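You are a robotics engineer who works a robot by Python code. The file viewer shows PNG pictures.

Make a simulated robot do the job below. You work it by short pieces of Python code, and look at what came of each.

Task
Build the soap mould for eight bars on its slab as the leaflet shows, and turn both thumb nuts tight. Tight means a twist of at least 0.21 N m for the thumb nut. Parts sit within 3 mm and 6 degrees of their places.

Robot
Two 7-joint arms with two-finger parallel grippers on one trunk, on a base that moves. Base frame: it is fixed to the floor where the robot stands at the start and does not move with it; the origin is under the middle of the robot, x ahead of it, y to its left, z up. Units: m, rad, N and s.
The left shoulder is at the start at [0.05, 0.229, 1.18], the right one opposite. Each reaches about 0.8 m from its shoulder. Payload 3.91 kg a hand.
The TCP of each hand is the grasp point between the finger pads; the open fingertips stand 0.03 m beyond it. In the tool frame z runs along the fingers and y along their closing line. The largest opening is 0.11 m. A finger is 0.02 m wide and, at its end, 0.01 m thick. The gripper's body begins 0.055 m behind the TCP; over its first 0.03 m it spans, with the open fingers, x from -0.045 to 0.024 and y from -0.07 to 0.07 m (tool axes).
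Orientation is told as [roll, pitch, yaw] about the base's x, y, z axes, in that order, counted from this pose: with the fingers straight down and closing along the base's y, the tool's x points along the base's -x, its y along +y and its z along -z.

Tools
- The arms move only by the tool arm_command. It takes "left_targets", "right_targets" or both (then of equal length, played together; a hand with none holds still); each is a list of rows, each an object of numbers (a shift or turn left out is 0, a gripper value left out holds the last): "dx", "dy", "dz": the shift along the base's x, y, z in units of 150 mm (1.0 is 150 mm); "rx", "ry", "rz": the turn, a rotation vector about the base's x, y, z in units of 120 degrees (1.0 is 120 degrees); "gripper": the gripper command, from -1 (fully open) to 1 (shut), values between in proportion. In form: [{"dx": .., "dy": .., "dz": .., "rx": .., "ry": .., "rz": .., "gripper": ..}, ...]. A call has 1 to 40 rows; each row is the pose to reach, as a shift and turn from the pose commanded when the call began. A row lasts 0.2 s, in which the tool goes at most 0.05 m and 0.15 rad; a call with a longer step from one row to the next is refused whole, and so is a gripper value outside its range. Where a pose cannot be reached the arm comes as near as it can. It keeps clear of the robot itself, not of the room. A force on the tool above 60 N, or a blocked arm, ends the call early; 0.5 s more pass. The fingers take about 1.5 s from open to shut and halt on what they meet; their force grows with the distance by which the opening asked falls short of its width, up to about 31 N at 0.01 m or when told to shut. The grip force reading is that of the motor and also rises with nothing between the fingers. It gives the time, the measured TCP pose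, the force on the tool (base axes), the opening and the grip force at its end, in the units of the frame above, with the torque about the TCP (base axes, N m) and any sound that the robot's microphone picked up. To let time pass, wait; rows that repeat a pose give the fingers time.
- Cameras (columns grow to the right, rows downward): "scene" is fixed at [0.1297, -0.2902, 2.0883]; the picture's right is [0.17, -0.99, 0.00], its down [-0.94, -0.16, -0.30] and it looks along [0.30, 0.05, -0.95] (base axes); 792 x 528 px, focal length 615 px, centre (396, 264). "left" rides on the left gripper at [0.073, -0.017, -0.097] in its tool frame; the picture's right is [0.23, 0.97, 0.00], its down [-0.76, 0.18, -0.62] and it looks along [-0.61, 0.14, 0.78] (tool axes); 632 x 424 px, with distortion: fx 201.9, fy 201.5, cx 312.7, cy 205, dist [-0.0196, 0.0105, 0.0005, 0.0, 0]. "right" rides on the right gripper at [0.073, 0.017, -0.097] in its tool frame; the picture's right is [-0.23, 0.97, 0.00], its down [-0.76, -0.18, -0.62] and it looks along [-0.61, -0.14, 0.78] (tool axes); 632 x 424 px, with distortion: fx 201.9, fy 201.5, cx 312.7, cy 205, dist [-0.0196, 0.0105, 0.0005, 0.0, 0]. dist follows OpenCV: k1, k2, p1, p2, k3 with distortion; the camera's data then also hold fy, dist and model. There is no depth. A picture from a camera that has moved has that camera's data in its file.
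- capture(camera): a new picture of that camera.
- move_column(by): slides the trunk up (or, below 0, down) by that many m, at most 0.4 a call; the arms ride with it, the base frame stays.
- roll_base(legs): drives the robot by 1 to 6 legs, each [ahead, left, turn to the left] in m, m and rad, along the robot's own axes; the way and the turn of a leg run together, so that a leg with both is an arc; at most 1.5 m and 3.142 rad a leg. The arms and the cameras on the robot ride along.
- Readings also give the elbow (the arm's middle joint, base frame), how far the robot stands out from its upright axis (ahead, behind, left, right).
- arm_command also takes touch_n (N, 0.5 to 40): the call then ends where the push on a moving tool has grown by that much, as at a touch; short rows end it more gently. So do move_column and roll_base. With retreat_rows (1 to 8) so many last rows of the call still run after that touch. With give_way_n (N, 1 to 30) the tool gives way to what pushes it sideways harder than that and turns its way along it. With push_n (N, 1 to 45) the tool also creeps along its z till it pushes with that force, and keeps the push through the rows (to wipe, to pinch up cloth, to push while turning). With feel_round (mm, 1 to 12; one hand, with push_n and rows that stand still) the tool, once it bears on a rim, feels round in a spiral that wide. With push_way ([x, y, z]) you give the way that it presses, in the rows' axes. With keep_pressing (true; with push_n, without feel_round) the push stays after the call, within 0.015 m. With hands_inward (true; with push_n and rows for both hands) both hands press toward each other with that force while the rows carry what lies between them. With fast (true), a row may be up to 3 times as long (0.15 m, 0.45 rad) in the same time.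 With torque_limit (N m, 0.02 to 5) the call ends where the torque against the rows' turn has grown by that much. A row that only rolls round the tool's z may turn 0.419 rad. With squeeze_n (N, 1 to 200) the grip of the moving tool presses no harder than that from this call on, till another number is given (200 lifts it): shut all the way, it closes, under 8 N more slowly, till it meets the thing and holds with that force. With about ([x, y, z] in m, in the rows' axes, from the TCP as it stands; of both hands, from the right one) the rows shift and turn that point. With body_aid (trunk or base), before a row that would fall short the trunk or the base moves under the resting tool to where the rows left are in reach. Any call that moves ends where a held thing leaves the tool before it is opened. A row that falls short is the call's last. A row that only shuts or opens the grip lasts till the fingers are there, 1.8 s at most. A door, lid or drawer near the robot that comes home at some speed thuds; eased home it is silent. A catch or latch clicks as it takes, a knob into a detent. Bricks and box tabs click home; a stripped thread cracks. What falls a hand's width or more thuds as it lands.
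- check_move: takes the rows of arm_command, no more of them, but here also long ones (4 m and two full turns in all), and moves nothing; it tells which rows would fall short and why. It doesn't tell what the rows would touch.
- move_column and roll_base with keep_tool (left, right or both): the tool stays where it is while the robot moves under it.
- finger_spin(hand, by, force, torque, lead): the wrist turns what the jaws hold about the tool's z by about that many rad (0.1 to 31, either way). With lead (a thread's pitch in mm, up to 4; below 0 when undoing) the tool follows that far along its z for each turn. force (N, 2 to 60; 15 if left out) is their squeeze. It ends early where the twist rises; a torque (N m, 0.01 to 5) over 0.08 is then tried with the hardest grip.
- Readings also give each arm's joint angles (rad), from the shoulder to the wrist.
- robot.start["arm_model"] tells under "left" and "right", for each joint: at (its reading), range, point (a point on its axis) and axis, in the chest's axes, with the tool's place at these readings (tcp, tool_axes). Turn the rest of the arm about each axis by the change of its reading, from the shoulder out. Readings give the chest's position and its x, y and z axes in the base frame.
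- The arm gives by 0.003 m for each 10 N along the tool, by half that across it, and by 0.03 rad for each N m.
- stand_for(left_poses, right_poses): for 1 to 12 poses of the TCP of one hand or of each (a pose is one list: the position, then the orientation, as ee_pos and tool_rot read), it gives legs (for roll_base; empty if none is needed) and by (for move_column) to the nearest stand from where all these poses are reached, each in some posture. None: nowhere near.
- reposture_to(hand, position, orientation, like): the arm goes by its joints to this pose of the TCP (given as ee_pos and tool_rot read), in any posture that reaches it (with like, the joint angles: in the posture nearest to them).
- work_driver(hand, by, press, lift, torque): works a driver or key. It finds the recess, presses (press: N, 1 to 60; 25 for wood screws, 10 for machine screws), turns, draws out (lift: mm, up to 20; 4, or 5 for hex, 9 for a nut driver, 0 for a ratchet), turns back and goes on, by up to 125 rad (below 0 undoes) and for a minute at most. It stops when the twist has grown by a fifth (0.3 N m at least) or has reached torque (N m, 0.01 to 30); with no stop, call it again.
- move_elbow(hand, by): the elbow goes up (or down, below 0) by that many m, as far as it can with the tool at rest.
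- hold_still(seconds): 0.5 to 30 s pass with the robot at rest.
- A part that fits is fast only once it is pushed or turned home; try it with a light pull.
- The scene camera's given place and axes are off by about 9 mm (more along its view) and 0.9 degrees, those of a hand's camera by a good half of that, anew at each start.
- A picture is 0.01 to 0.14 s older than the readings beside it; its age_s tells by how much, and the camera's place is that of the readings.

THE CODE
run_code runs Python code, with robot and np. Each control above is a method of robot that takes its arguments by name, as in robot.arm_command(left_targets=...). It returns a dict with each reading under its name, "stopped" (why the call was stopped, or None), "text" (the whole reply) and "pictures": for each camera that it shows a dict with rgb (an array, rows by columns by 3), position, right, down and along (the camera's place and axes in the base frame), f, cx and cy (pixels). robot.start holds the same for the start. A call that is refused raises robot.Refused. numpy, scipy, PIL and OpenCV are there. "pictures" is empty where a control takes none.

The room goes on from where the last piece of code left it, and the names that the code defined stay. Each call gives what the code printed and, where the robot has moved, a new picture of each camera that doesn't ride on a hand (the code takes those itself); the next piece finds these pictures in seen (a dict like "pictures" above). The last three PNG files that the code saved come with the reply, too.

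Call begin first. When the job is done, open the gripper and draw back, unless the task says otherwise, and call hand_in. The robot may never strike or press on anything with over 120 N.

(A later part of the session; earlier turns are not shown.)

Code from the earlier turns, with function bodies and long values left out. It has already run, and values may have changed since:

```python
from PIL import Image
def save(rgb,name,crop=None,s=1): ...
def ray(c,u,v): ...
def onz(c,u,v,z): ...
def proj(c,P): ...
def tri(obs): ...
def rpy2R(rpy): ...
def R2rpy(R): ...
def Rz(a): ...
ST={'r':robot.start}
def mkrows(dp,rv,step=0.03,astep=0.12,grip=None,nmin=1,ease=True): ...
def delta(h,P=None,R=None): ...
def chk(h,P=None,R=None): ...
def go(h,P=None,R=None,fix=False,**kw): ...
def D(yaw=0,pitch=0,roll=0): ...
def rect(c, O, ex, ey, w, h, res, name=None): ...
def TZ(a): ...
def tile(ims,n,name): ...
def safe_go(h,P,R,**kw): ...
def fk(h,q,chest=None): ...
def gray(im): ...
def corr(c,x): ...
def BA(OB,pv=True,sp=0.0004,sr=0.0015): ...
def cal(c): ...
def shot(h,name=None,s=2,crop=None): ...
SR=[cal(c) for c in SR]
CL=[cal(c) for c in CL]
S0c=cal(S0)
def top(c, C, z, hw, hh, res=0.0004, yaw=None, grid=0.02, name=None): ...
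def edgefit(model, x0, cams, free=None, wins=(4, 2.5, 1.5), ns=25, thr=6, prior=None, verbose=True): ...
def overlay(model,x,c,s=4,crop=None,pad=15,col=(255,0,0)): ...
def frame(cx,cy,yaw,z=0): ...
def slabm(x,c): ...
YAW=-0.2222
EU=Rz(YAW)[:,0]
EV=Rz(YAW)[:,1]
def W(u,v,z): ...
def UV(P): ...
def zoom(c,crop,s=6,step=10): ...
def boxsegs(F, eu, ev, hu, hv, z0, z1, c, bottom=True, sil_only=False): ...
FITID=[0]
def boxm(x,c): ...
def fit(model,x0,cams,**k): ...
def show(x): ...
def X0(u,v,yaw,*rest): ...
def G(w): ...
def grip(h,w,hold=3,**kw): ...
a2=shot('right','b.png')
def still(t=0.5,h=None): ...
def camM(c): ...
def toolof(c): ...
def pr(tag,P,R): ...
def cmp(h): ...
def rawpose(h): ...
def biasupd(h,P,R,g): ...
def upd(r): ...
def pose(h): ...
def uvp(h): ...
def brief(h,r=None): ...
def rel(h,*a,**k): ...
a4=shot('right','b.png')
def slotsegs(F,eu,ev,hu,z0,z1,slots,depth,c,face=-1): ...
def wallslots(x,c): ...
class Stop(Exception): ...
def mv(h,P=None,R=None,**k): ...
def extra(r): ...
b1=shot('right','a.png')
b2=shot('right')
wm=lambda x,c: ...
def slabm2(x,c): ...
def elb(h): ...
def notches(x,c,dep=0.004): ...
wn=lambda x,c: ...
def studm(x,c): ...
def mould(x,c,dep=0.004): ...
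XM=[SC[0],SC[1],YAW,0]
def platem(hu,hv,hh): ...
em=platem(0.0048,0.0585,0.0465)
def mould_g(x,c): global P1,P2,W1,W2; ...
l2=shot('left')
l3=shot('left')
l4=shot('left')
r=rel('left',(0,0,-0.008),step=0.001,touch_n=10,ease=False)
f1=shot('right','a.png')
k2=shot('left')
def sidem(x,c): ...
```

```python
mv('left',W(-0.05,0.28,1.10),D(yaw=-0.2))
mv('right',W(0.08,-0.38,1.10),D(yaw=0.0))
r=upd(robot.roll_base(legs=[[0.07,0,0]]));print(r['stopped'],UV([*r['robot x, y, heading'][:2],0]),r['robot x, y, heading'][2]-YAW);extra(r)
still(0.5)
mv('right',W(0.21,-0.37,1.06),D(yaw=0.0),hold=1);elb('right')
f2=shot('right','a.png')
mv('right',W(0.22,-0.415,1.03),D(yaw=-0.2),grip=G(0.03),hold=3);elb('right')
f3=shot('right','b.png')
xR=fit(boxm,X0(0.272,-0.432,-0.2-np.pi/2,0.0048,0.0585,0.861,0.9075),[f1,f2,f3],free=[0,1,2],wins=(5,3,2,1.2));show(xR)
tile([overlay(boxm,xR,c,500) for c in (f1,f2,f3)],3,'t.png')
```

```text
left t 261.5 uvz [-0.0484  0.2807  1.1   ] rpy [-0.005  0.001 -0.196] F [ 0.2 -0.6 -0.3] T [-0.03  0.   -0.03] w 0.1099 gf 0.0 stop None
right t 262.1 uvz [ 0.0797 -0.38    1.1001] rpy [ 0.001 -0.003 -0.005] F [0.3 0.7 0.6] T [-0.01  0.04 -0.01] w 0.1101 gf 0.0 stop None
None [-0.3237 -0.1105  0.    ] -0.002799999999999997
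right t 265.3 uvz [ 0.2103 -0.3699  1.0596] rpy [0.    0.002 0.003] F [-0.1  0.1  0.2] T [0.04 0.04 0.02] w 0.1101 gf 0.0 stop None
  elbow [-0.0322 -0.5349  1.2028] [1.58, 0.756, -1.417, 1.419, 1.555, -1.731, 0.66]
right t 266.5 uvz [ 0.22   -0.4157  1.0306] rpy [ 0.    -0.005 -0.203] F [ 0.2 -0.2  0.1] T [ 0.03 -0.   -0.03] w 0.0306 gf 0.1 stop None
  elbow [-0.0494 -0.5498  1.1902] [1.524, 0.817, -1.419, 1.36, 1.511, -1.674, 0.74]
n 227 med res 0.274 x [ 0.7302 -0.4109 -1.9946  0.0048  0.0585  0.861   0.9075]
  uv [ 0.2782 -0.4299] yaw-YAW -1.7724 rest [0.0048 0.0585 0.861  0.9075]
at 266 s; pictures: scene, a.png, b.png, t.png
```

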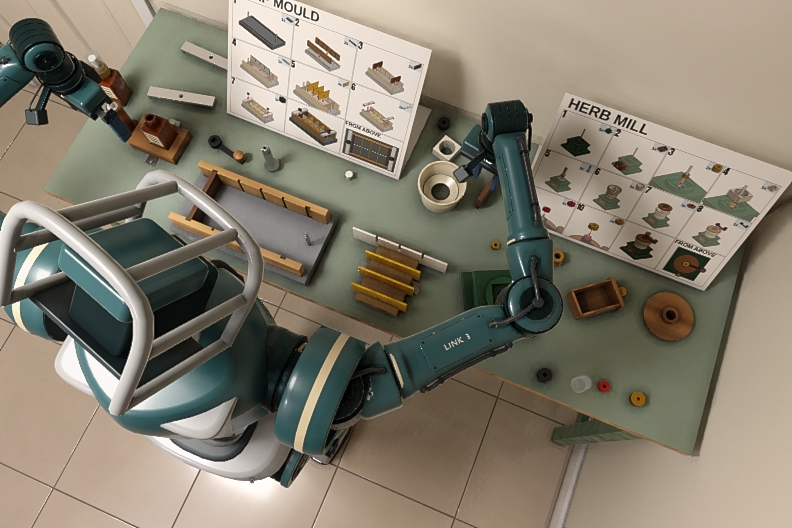

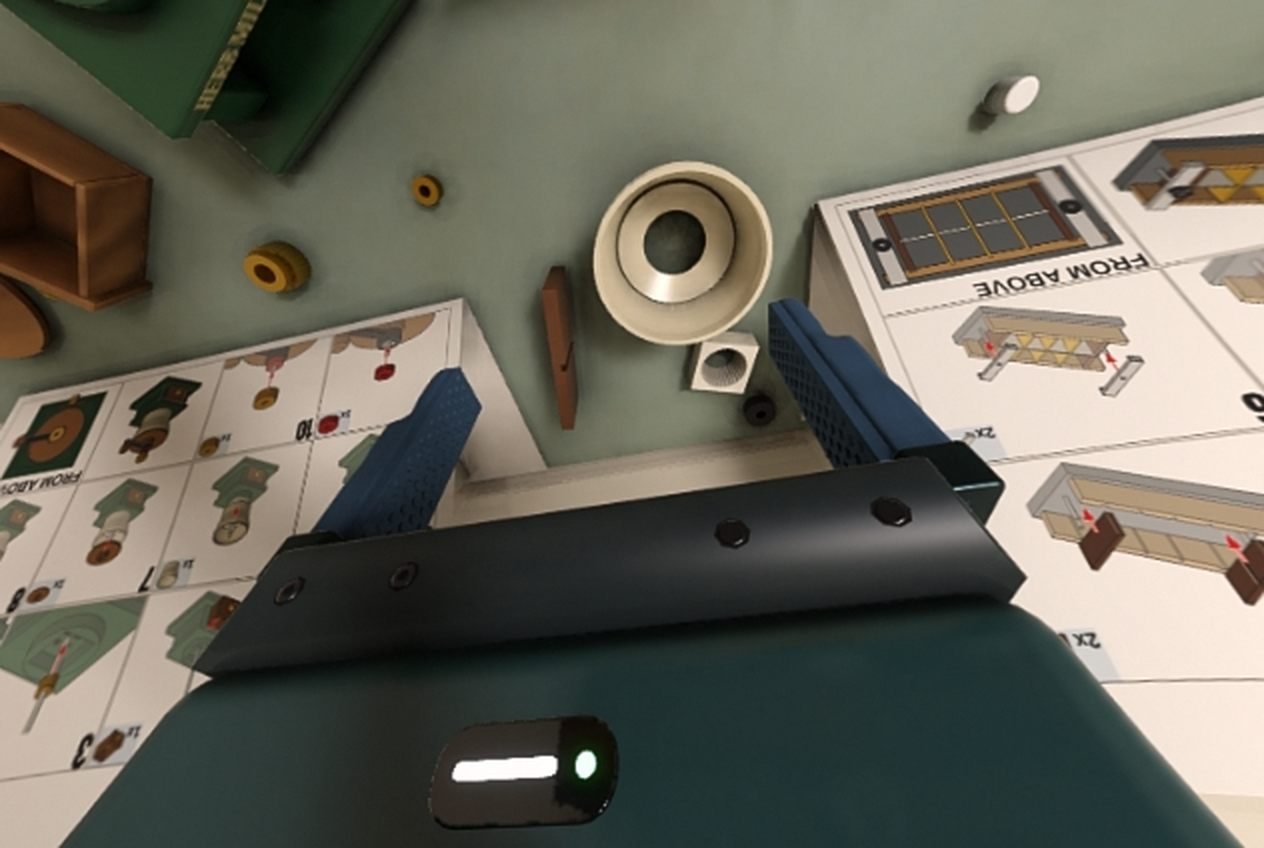

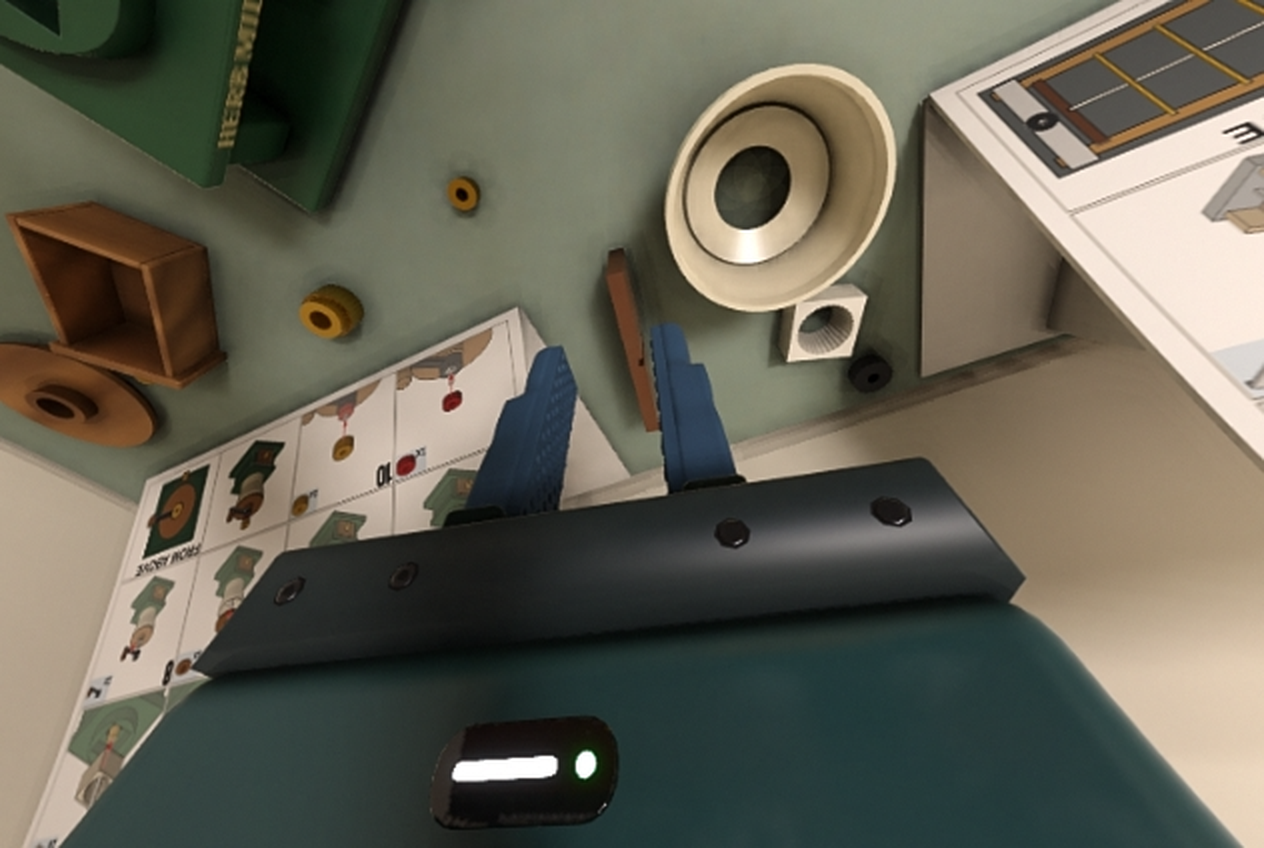

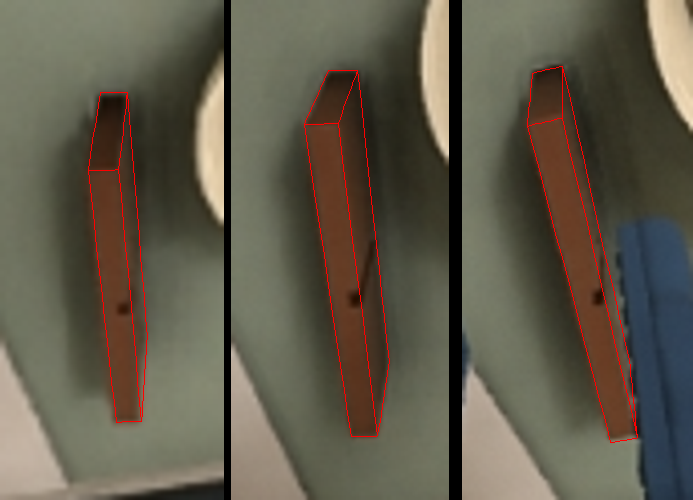

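```python
print('herb BL',UV(tri([(f1,257.5,193),(f2,231.5,149),(f3,259,153.5)])[0]))
print('herb back',UV(tri([(f2,273.5,233.5),(f3,315,237)])[0]))
print('herb TL',UV(tri([(CL[0],70,209),(S0c,565.5,92.5)])[0]))
print('soap BR',UV(tri([(f2,407.5,100.5),(f3,464,48)])[0]))
print('soap back',UV(tri([(f1,387,233),(f3,460,188)])[0]))
print('nut2 top',UV(tri([(f1,370.5,231.5),(f2,380.5,207),(f3,436,189.5)])[0]))
print('block',UV(tri([(f2,374.5,196),(f3,425.5,178),(f1,363.5,225.5)])[0]),UV(tri([(f2,346,194.5),(f3,393,180.5),(f1,344,223.5)])[0]))
def circ(x,c,n=24):
    a=np.linspace(0,2*np.pi,n+1);P=np.stack([x[0]+x[3]*np.cos(a),x[1]+x[3]*np.sin(a),x[2]+0*a],1)
    return [(P[i],P[i+1]) for i in range(n)]
c0=tri([(f2,341.5,126.5),(f3,391,95)])[0];print(UV(c0))
xf=fit(circ,[*c0,0.045],[f1,f2,f3],wins=(8,4,2));print(UV(xf[:3]),xf[3])
tile([overlay(circ,xf,c,400) for c in (f1,f2,f3)],3,'t2.png')
```

```text
herb BL [ 0.2257 -0.4924  0.8708]
herb back [ 0.4329 -0.5024  0.8448]
herb TL [ 0.3777 -0.4972  1.1227]
soap BR [ 0.2163 -0.2393  0.8665]
soap back [ 0.4075 -0.2405  0.863 ]
nut2 top [ 0.3859 -0.2791  0.8713]
block [ 0.3483 -0.2945  0.8844] [ 0.3394 -0.3368  0.8776]
[ 0.2079 -0.3334  0.9375]
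n 358 med res 0.291 x [ 0.6912 -0.3047  0.9282  0.0502]
[ 0.2167 -0.3349  0.9282] 0.05018165214267831
at 266 s; pictures: t2.png
```

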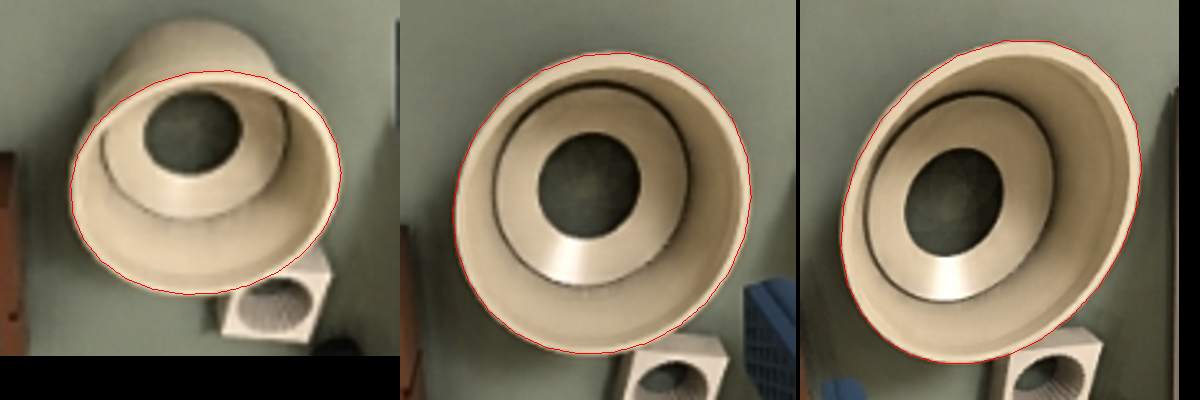

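```python
thR=xR[2]-YAW+np.pi/2;cR=UV([xR[0],xR[1],0])[:2];OFF=0.032
gR=cR-OFF*np.array([np.cos(thR),np.sin(thR)]);RR=D(yaw=thR)
r=upd(robot.move_elbow(hand='right',by=0.05));elb('right')
mv('right',W(*gR,0.97),RR,grip=G(0.026),step=0.015,touch_n=5);elb('right')
f4=shot('right','a.png')
xx=fit(boxm,xR,[f4],free=[0,1,2],wins=(2,1.2));show(xx)
mv('right',W(*gR,0.9135),RR,step=0.008,touch_n=4);elb('right')
f5=shot('right','b.png')
```

```text
elbow [-0.0505 -0.5514  1.2366] [1.766, 0.808, -1.812, 1.358, 1.721, -1.499, 0.731]
right t 270.7 uvz [ 0.2471 -0.423   0.969 ] rpy [ 0.001 -0.002 -0.203] F [-0.4  0.9 -0.4] T [-0.02  0.01  0.01] w 0.0264 gf 0.0 stop None
  elbow [-0.034  -0.5309  1.2102] [1.651, 0.726, -1.841, 1.185, 1.709, -1.389, 0.641]
n 80 med res 0.33 x [ 0.7289 -0.4111 -2.0067  0.0048  0.0585  0.861   0.9075]
  uv [ 0.277  -0.4304] yaw-YAW -1.7845 rest [0.0048 0.0585 0.861  0.9075]
right t 273.5 uvz [ 0.2464 -0.4246  0.915 ] rpy [-0.006  0.005 -0.203] F [-0.3 -0.8 -0.6] T [ 0.01 -0.01 -0.01] w 0.0264 gf 0.0 stop None
  elbow [-0.0228 -0.5216  1.187 ] [1.552, 0.693, -1.871, 1.127, 1.693, -1.29, 0.621]
at 274 s; pictures: scene, a.png, b.png
```

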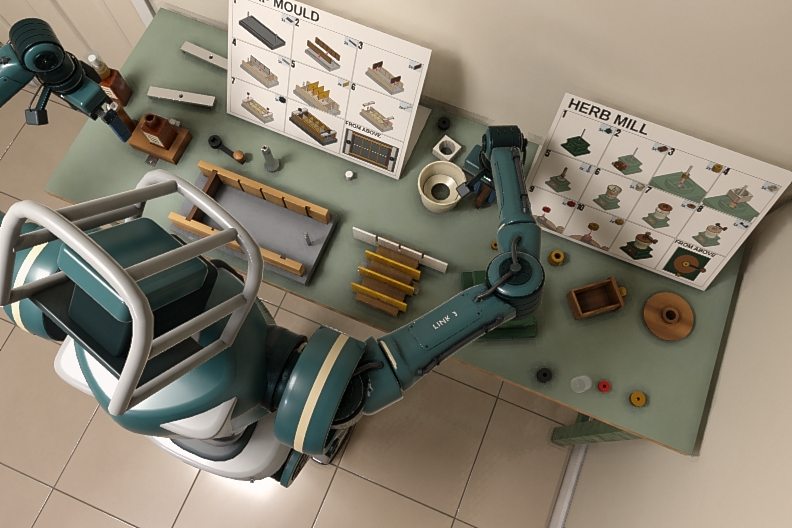

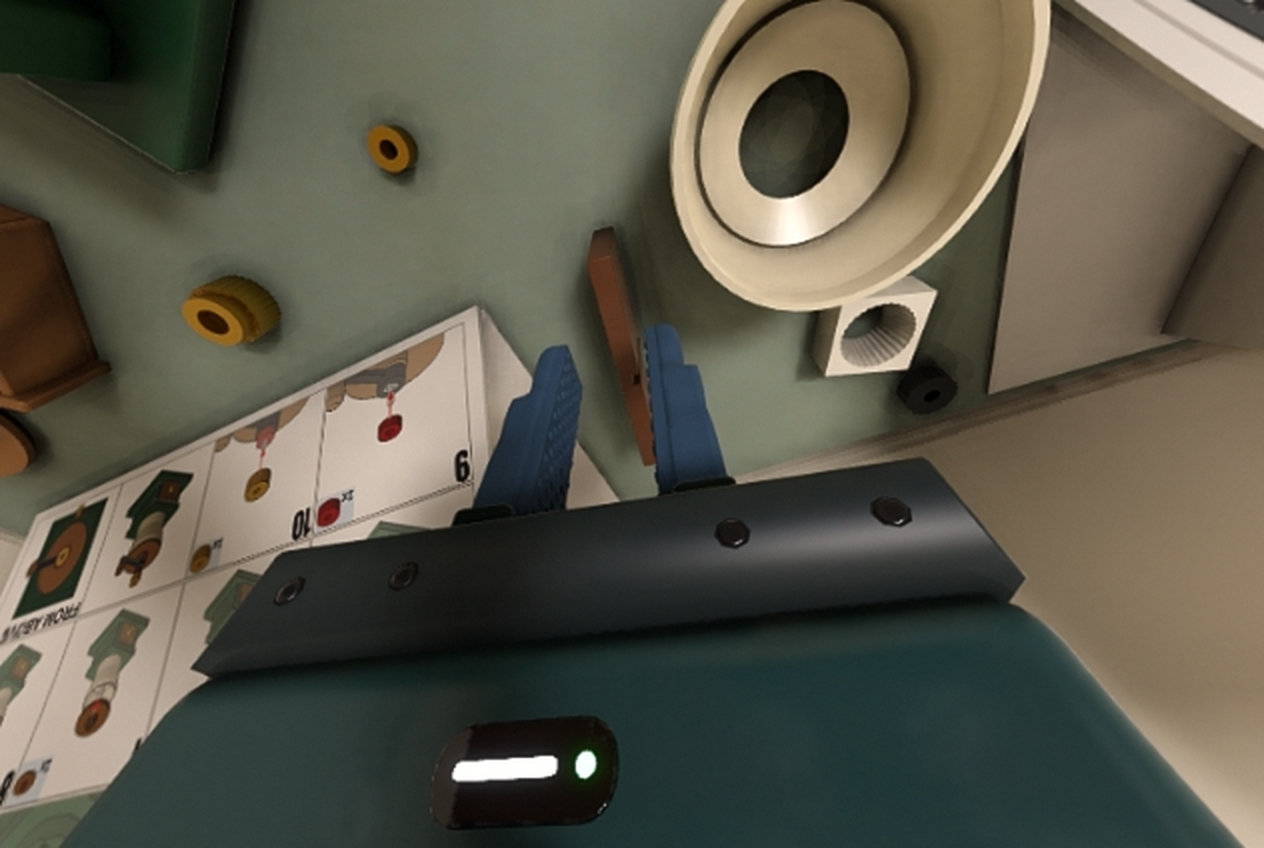

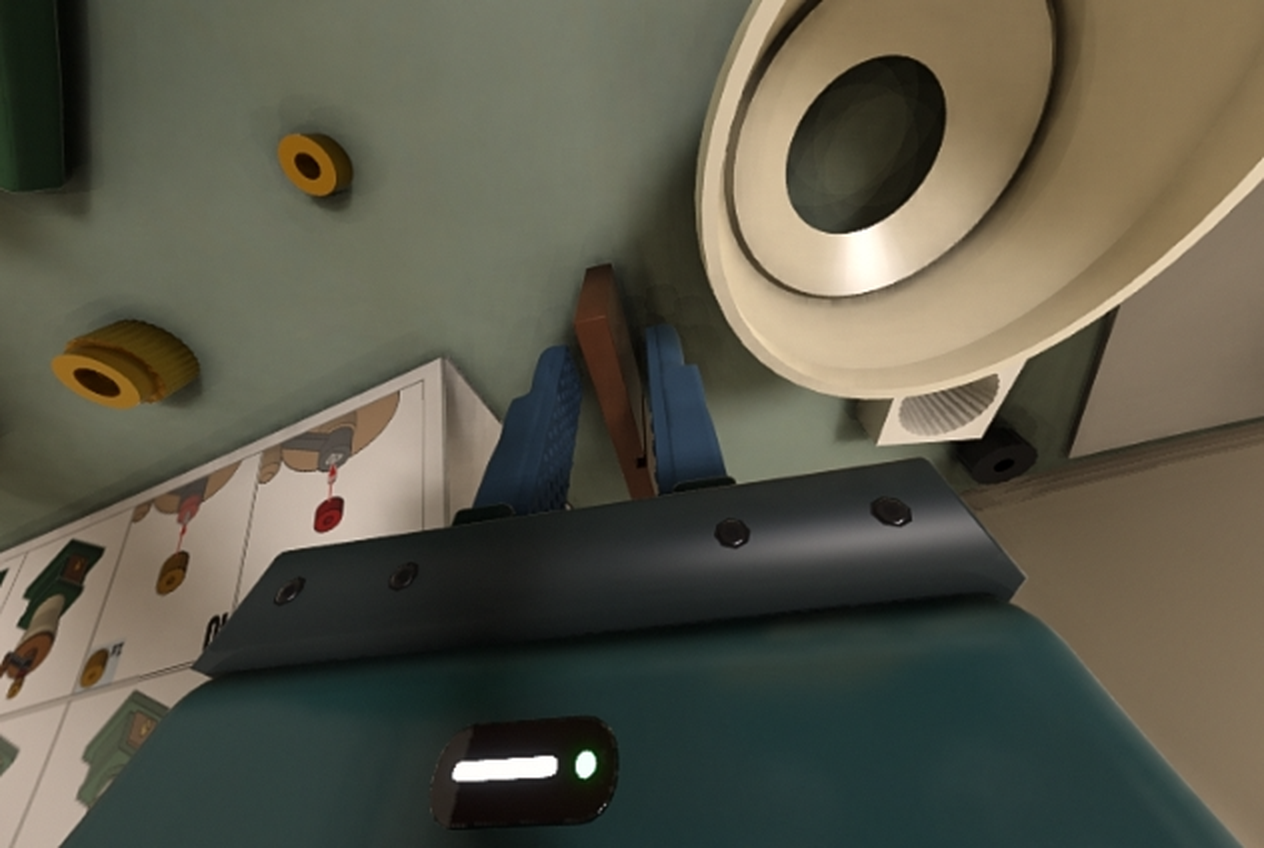

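```python
grip('right',0.0)
PG=pose('right');g0=shot('right')
xx=fit(boxm,xR,[g0],free=[0,1],wins=(3,2,1.2));show(xx);pr('cam',*toolof(g0))
rel('right',(0,0,0.008),step=0.003,hold=1)
mv('right',W(0.24,-0.422,0.96),step=0.012)
mv('right',W(0.10,-0.39,1.0),D(yaw=-0.1),step=0.015)
mv('right',W(0.0,-0.25,1.022),D(),step=0.015)
mv('right',W(-0.032,-0.1045,1.022),D(),step=0.015);elb('right')
mv('right',W(-0.032,-0.1045,0.9925),D(),step=0.008,hold=1)
r1=shot('right','a.png')
def align(c,model,x0,free,tag=''):
    xm=fit(mould,XM,[c],wins=(2.5,1.5,1),verbose=False)
    xe=fit(model,x0,[c],free=free,wins=(3,1.5,1),verbose=False)
    d=Rz(-xm[2])@np.array([xe[0]-xm[0],xe[1]-xm[1],0])
    print(tag,'mould',UV([xm[0],xm[1],0])[:2],round(xm[2]-YAW,4),round(xm[3],4),'| part in mould uv',d[:2],'yaw',round((xe[2]-xm[2]+np.pi/4)%(np.pi/2)-np.pi/4,4),'z',round(xe[3]-xm[3],4), '| tool yaw in mould',round((R2rpy(toolof(c)[1])[2]-xm[2]+np.pi/4)%(np.pi/2)-np.pi/4,4),'rp',R2rpy(toolof(c)[1])[:2])
    return xm,xe
xm,xe=align(r1,em,X0(0,-0.1045,-np.pi/2,0.938),[0,1,3])
Image.fromarray(overlay(lambda x,c:mould(xm,c)+em(xe,c),None,r1,7,crop=(220,90,380,230))).save('t.png')
```

```text
right t 274.4 uvz [ 0.2468 -0.4244  0.915 ] rpy [-0.005  0.004 -0.203] F [0.  0.  0.1] T [0.01 0.   0.  ] w 0.0091 gf 30.8 stop None
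n 47 med res 0.207 x [ 0.7295 -0.4116 -1.9946  0.0048  0.0585  0.861   0.9075]
  uv [ 0.2776 -0.4307] yaw-YAW -1.7724 rest [0.0048 0.0585 0.861  0.9075]
  cam   [ 0.2468 -0.4247  0.9131] [-0.0053  0.0046 -0.2015]
right t 275.7 uvz [ 0.2469 -0.4239  0.923 ] rpy [-0.004  0.004 -0.204] F [ 0.2 -0.2 -0.5] T [-0.02  0.01 -0.02] w 0.0091 gf 31.2 stop None
right t 277.3 uvz [ 0.2401 -0.4218  0.96  ] rpy [-0.005  0.004 -0.204] F [ 0.6  0.5 -0.4] T [0.01 0.   0.01] w 0.0091 gf 30.9 stop None
right t 279.9 uvz [ 0.0988 -0.39    0.9989] rpy [ 0.002  0.002 -0.099] F [-0.8 -0.2  0. ] T [ 0.03 -0.07  0.01] w 0.0091 gf 30.6 stop None
right t 283.1 uvz [ 0.0004 -0.2498  1.0224] rpy [-0.001  0.001  0.002] F [-0.9 -0.4 -0.2] T [0.06 0.01 0.01] w 0.0091 gf 30.9 stop None
right t 286.0 uvz [-0.0321 -0.1052  1.0224] rpy [0.001 0.    0.003] F [-0.8 -0.8 -0.3] T [0. 0. 0.] w 0.0091 gf 30.4 stop None
  elbow [ 0.0215 -0.3904  1.2708] [1.827, 0.244, -1.728, 2.101, 1.74, -1.365, 1.817]
right t 287.4 uvz [-0.0318 -0.1044  0.993 ] rpy [0.001 0.    0.004] F [ 1.5  0.2 -1.5] T [ 0.01 -0.01 -0.01] w 0.0091 gf 30.9 stop None
 mould [-0.0003 -0.0001] -0.0006 0.0005 | part in mould uv [ 0.0014 -0.1039] yaw 0.0006 z 0.9373 | tool yaw in mould 0.0047 rp [ 0.0021 -0.0021]
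at 287 s; pictures: scene, a.png, t.png
```

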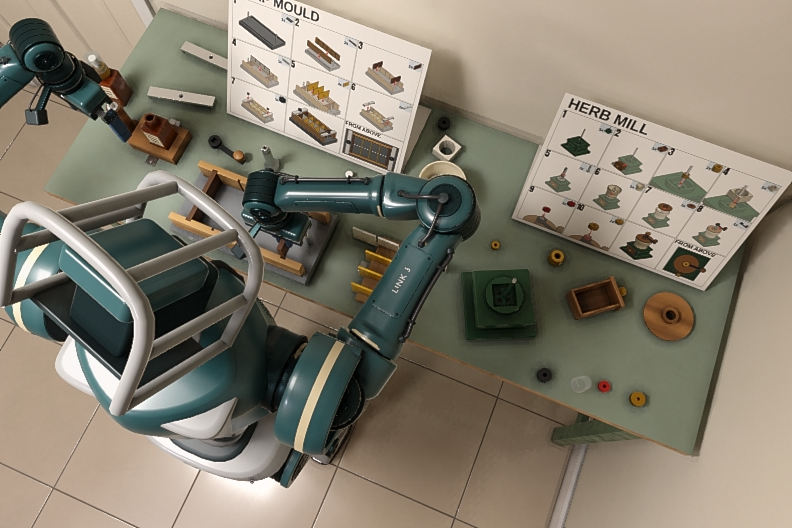

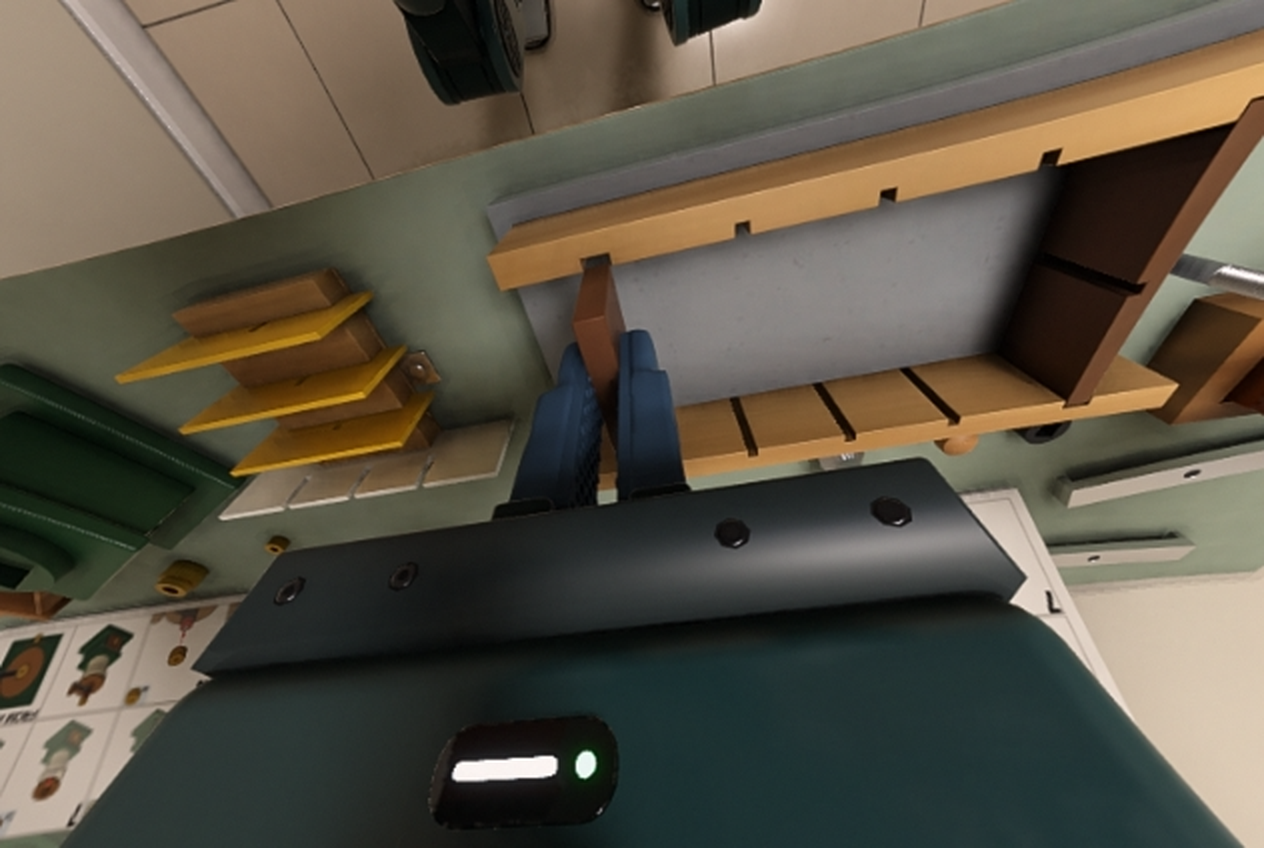

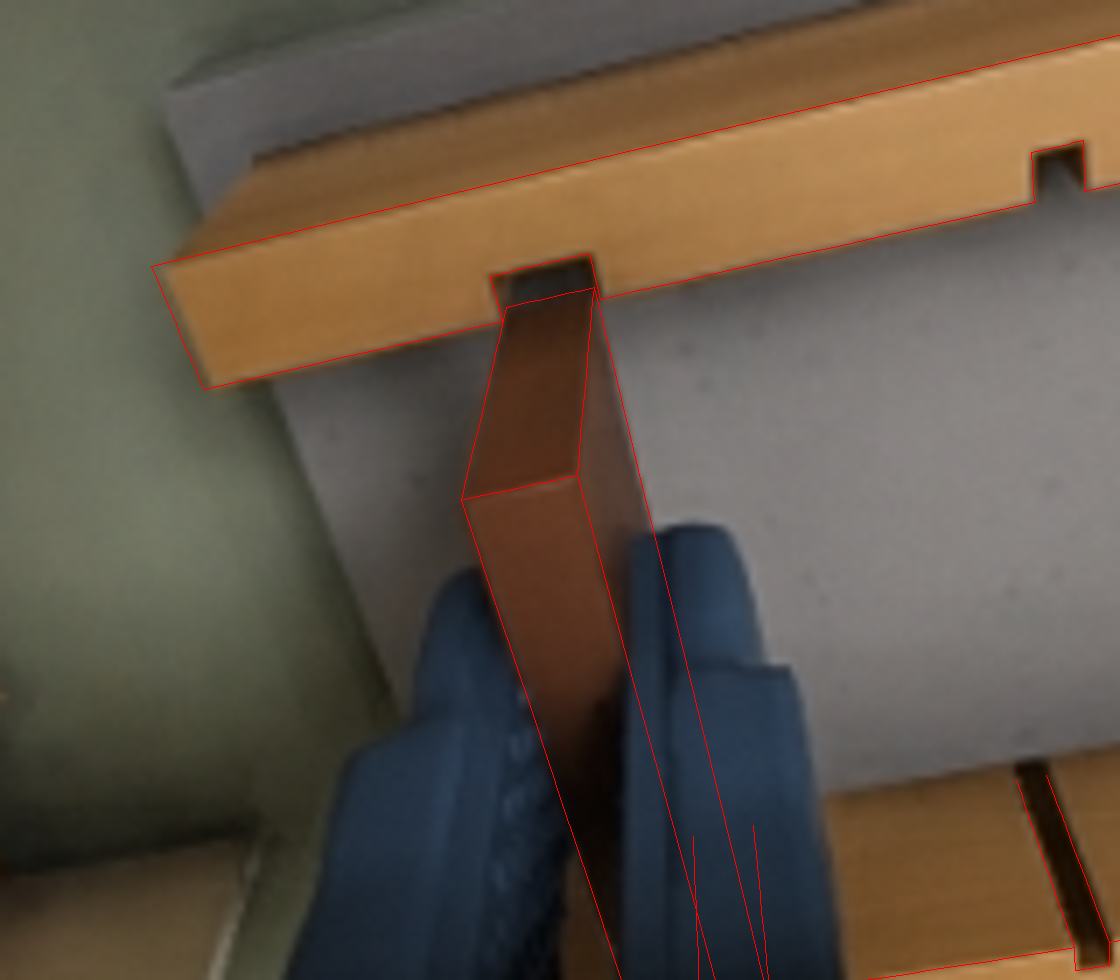

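```python
rel('right',-EU*0.0014-EV*0.0004+np.array([0,0,-0.001]),(0,0,-0.004),hold=1)
l2=shot('right')
r=rel('right',(0,0,-0.012),step=0.002,touch_n=4,ease=False)
l3=shot('right')
if not r['stopped']:
    r=rel('right',(0,0,-0.048),step=0.003,touch_n=5,ease=False)
l4=shot('right')
tile([zoom(c,(240,90,350,200),5,20) for c in (l2,l3,l4)],3,'t.png')
```

```text
right t 287.9 uvz [-0.033  -0.1047  0.9916] rpy [ 0.003 -0.007 -0.005] F [ 0.3 -0.1 -0.4] T [0.03 0.03 0.02] w 0.0091 gf 30.8 stop None
right t 289.4 uvz [-0.0335 -0.1045  0.9798] rpy [ 0.003 -0.007 -0.005] F [ 0.4  0.2 -0.2] T [ 0.04 -0.01 -0.01] w 0.0091 gf 31.1 stop None
right t 292.8 uvz [-0.033  -0.1042  0.9428] rpy [ 0.003 -0.007 -0.007] F [0.9 0.4 0.7] T [-0.   -0.04 -0.01] w 0.0091 gf 31.4 stop stopped in row 14 (right hand): the force on the tool changed by as much as was asked; the commanded pose now lies on the row's line, as far along as the tool got
at 293 s; pictures: scene, t.png
```

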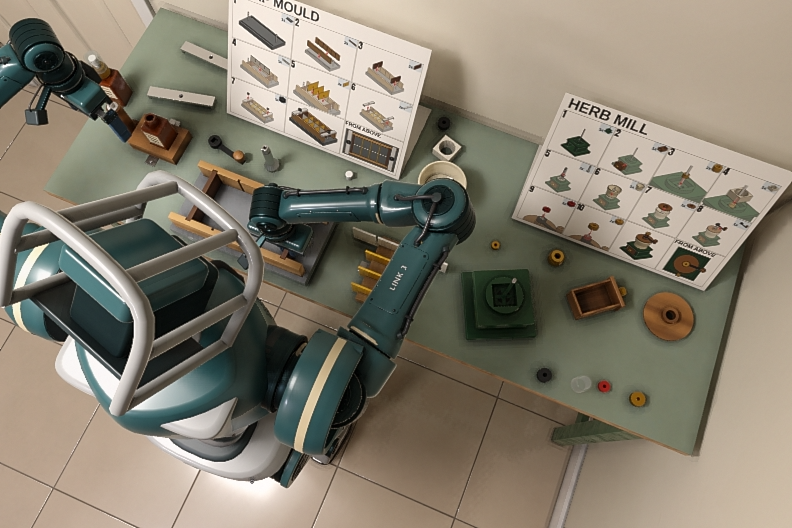

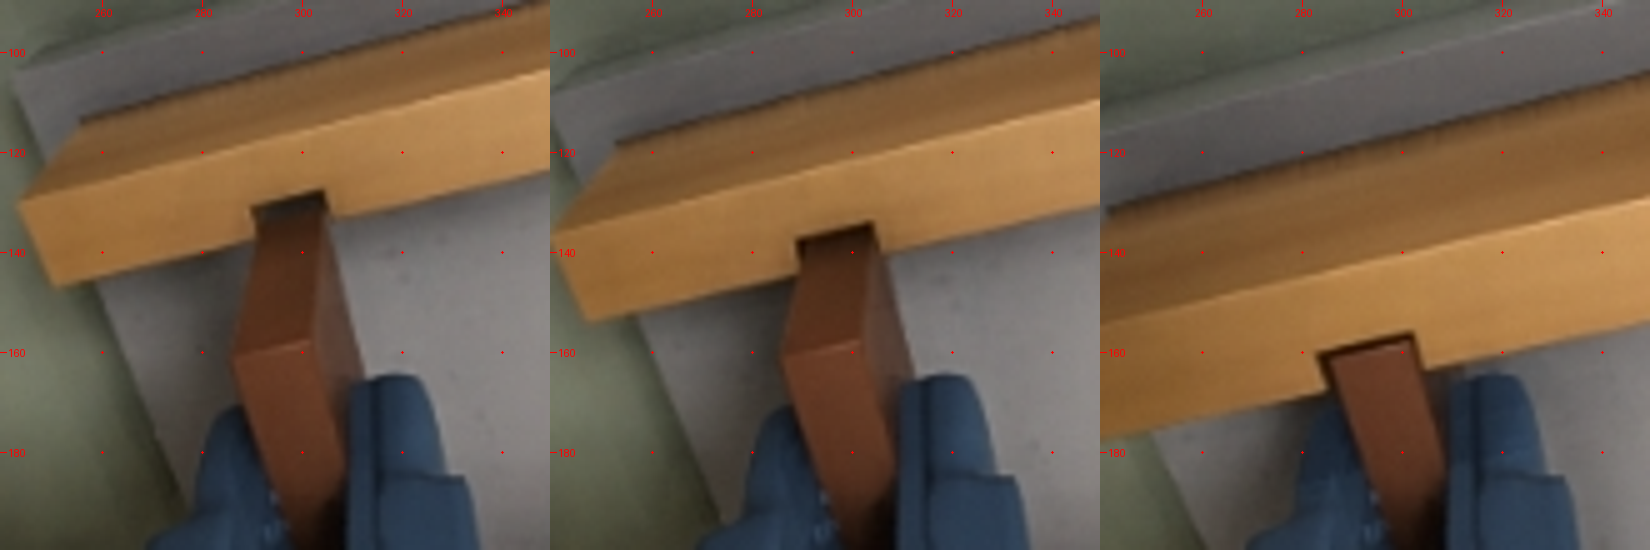

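```python
r=rel('right',(0,0,-0.008),step=0.001,touch_n=9,ease=False)
grip('right',0.022)
mv('right',W(-0.033,-0.1045,1.03),step=0.015)
mv('right',W(0.03,-0.05,1.05),D(yaw=0.2),grip=-1,hold=2)
m1=shot('right','a.png')
mv('right',W(0.04,-0.31,1.02),D(yaw=0.2),hold=1);elb('right')
k1=shot('right','b.png')
mv('right',W(0.03,-0.26,1.02),D(yaw=1.3),hold=1);elb('right')
k2=shot('right','c.png')
```

```text
right t 294.4 uvz [-0.0333 -0.1046  0.9427] rpy [ 0.002 -0.009 -0.006] F [0.8 0.3 0.7] T [-0.01  0.02  0.01] w 0.0091 gf 30.7 stop stopped in row 5 (right hand): the force on the tool changed by as much as was asked; the commanded pose now lies on the row's line, as far along as the tool got
right t 295.4 uvz [-0.0339 -0.1046  0.9427] rpy [ 0.002 -0.008 -0.006] F [ 0.2 -0.1  0.1] T [-0.01 -0.02 -0.01] w 0.022 gf 0.1 stop None
right t 297.2 uvz [-0.033  -0.1049  1.0295] rpy [ 0.002 -0.009 -0.005] F [ 0.1 -0.3  1.1] T [-0.    0.01  0.01] w 0.022 gf 0.1 stop None
right t 298.7 uvz [ 0.0303 -0.0494  1.05  ] rpy [-0.003  0.007  0.201] F [-0.1  0.3 -0.1] T [0.01 0.03 0.01] w 0.1101 gf 0.0 stop None
right t 301.3 uvz [ 0.0397 -0.3098  1.0192] rpy [0.003 0.002 0.2  ] F [-0.   0.5 -0.4] T [-0.    0.02 -0.02] w 0.1101 gf 0.1 stop None
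  elbow [-0.0896 -0.5839  1.2373] [1.813, 0.963, -1.794, 2.185, 1.674, -1.471, 1.0]
right t 304.1 uvz [ 0.0304 -0.2594  1.0214] rpy [0.    0.001 1.3  ] F [ 0.5 -0.7  0.1] T [0.02 0.02 0.01] w 0.1101 gf 0.1 stop None
  elbow [-0.0486 -0.5453  1.2383] [1.772, 0.801, -1.728, 2.185, 1.679, -1.482, 0.068]
at 304 s; pictures: scene, a.png, b.png, c.png
```

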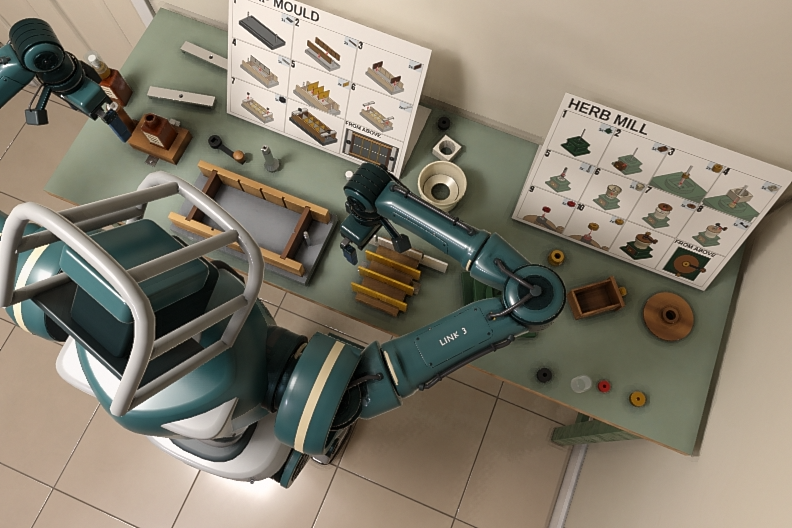

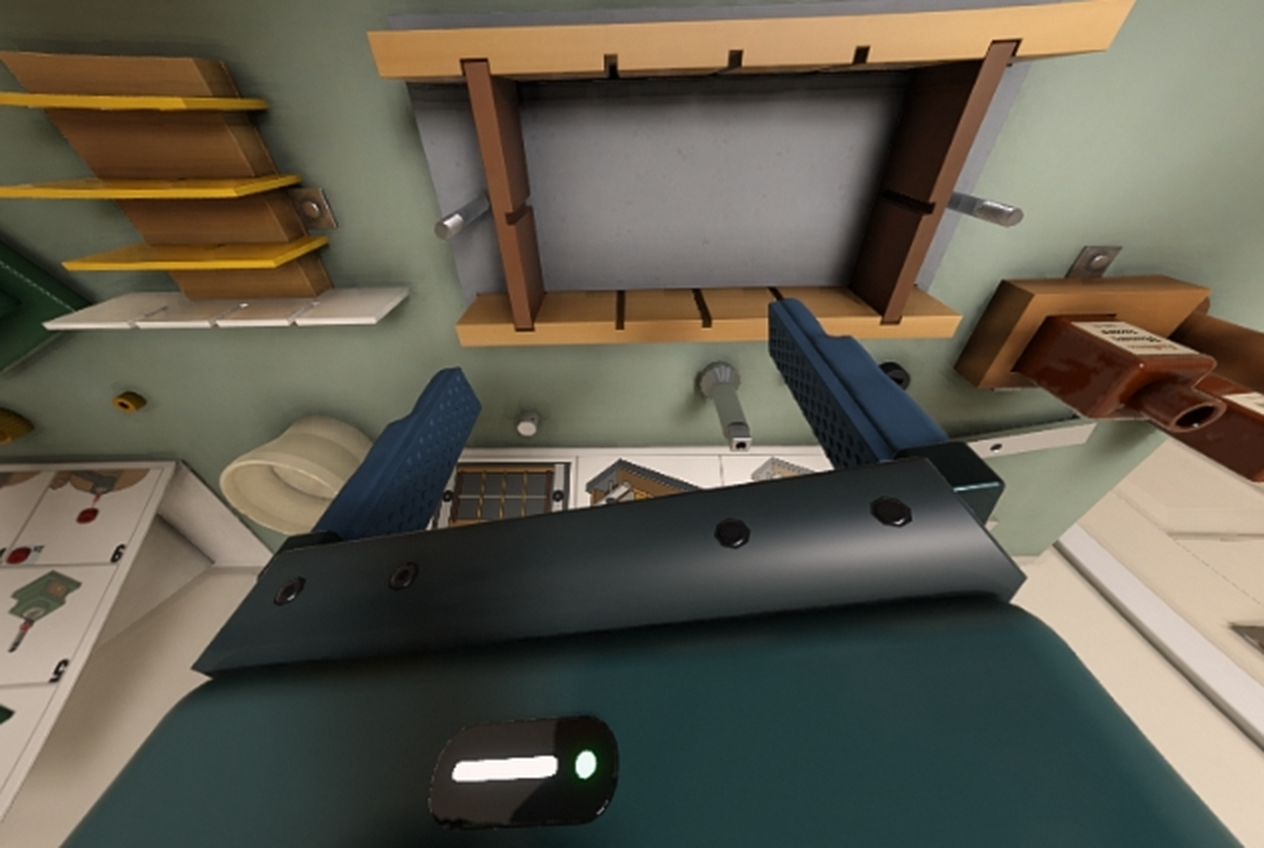

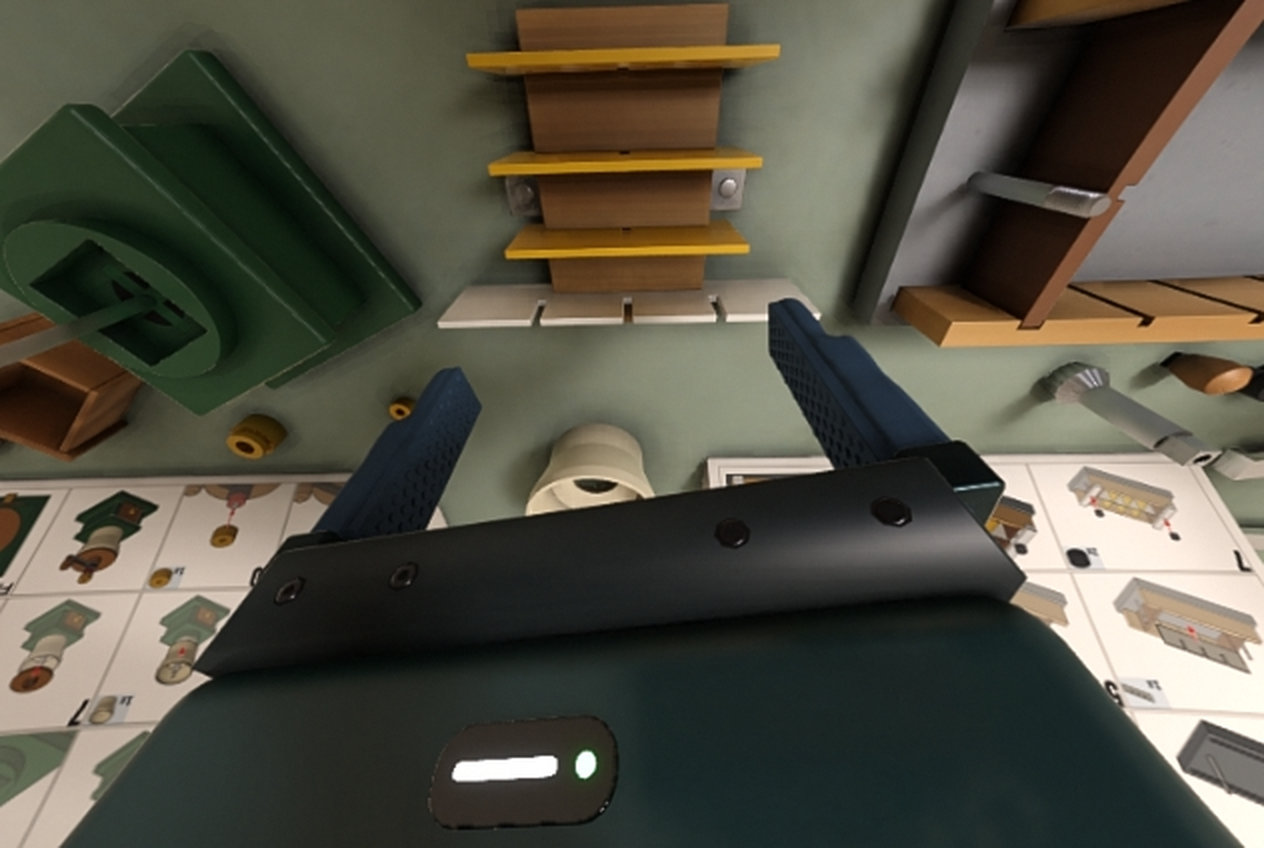

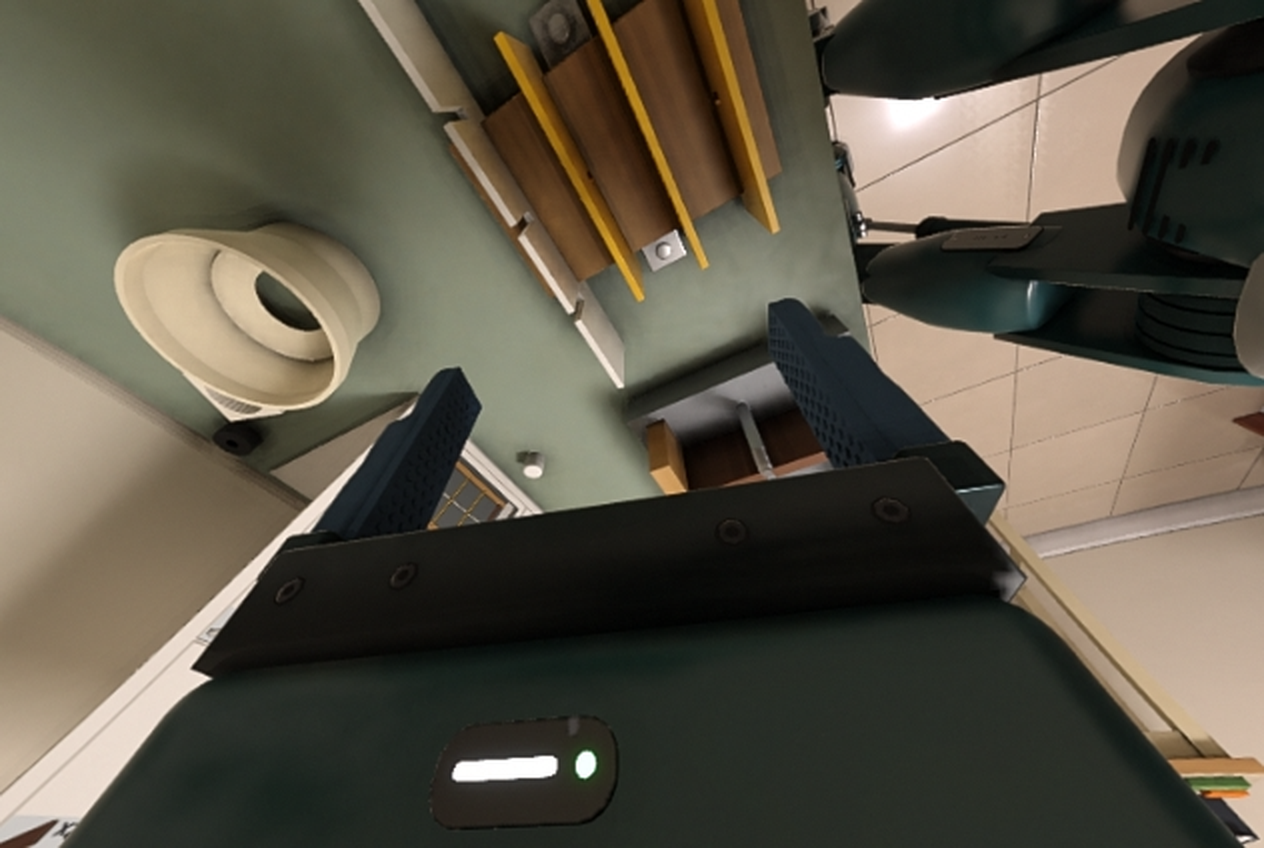

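```python
print('white R top',UV(tri([(k1,219,163),(SR[3],231,163),(f1,264,97)])[0]),'L top',UV(tri([(k2,310,194),(SR[3],377,158.5),(f1,436.5,52)])[0]))
print('white L bottom',UV(tri([(k1,392,139),(SR[3],369,142.5),(m1,204,143.5),(a4,390,117)])[0]))
print('rack top',UV(tri([(k1,363.5,1.5),(k2,390.5,86),(m1,98,30)])[0]),UV(tri([(k1,351.5,144),(k2,289.5,141),(m1,154,147)])[0]))
camsW=[k1,k2,f1,m1,SR[3],b1,b2,a2]
xW=fit(boxm,X0(0.0595,-0.3055,0,0.002,0.104,0.869,0.915),camsW,wins=(2,1.5,1));show(xW)
xY=[]
for u,v in ((0.0235,-0.3045),(-0.0125,-0.3045),(-0.049,-0.3045)):
    x_=fit(boxm,X0(u,v,0,0.002,0.0585,0.869,0.915),[k1,k2,SR[3],b2],wins=(4,2,1.2),free=[0,1,2,4,5,6]);show(x_);xY.append(x_)
def allm(x,c):
    S=[]
    for q in [xW]+xY: FITID[0]+=1;S+=boxm(q,c)
    return S
tile([overlay(allm,None,c,800) for c in (k1,k2,SR[3],b2)],2,'t.png')
```

```text
white R top [ 0.0619 -0.4097  0.9121] L top [ 0.0601 -0.202   0.9174]
white L bottom [ 0.0587 -0.2022  0.8621]
rack top [-0.0662 -0.2591  0.8805] [ 0.0541 -0.2599  0.8868]
n 590 med res 0.259 x [ 0.545  -0.2409 -0.2208  0.0019  0.1038  0.8626  0.9152]
  uv [ 0.06   -0.3048] yaw-YAW 0.0014 rest [0.0019 0.1038 0.8626 0.9152]
n 341 med res 0.226 x [ 0.5101 -0.233  -0.2199  0.002   0.0597  0.8715  0.912 ]
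  uv [ 0.0242 -0.3048] yaw-YAW 0.0023 rest [0.002  0.0597 0.8715 0.912 ]
n 334 med res 0.214 x [ 0.4741 -0.225  -0.221   0.002   0.0593  0.8702  0.9134]
  uv [-0.0126 -0.305 ] yaw-YAW 0.0012 rest [0.002  0.0593 0.8702 0.9134]
n 301 med res 0.292 x [ 0.4387 -0.2164 -0.2226  0.002   0.0591  0.8761  0.9151]
  uv [-0.049  -0.3044] yaw-YAW -0.0004 rest [0.002  0.0591 0.8761 0.9151]
at 304 s; pictures: t.png
```

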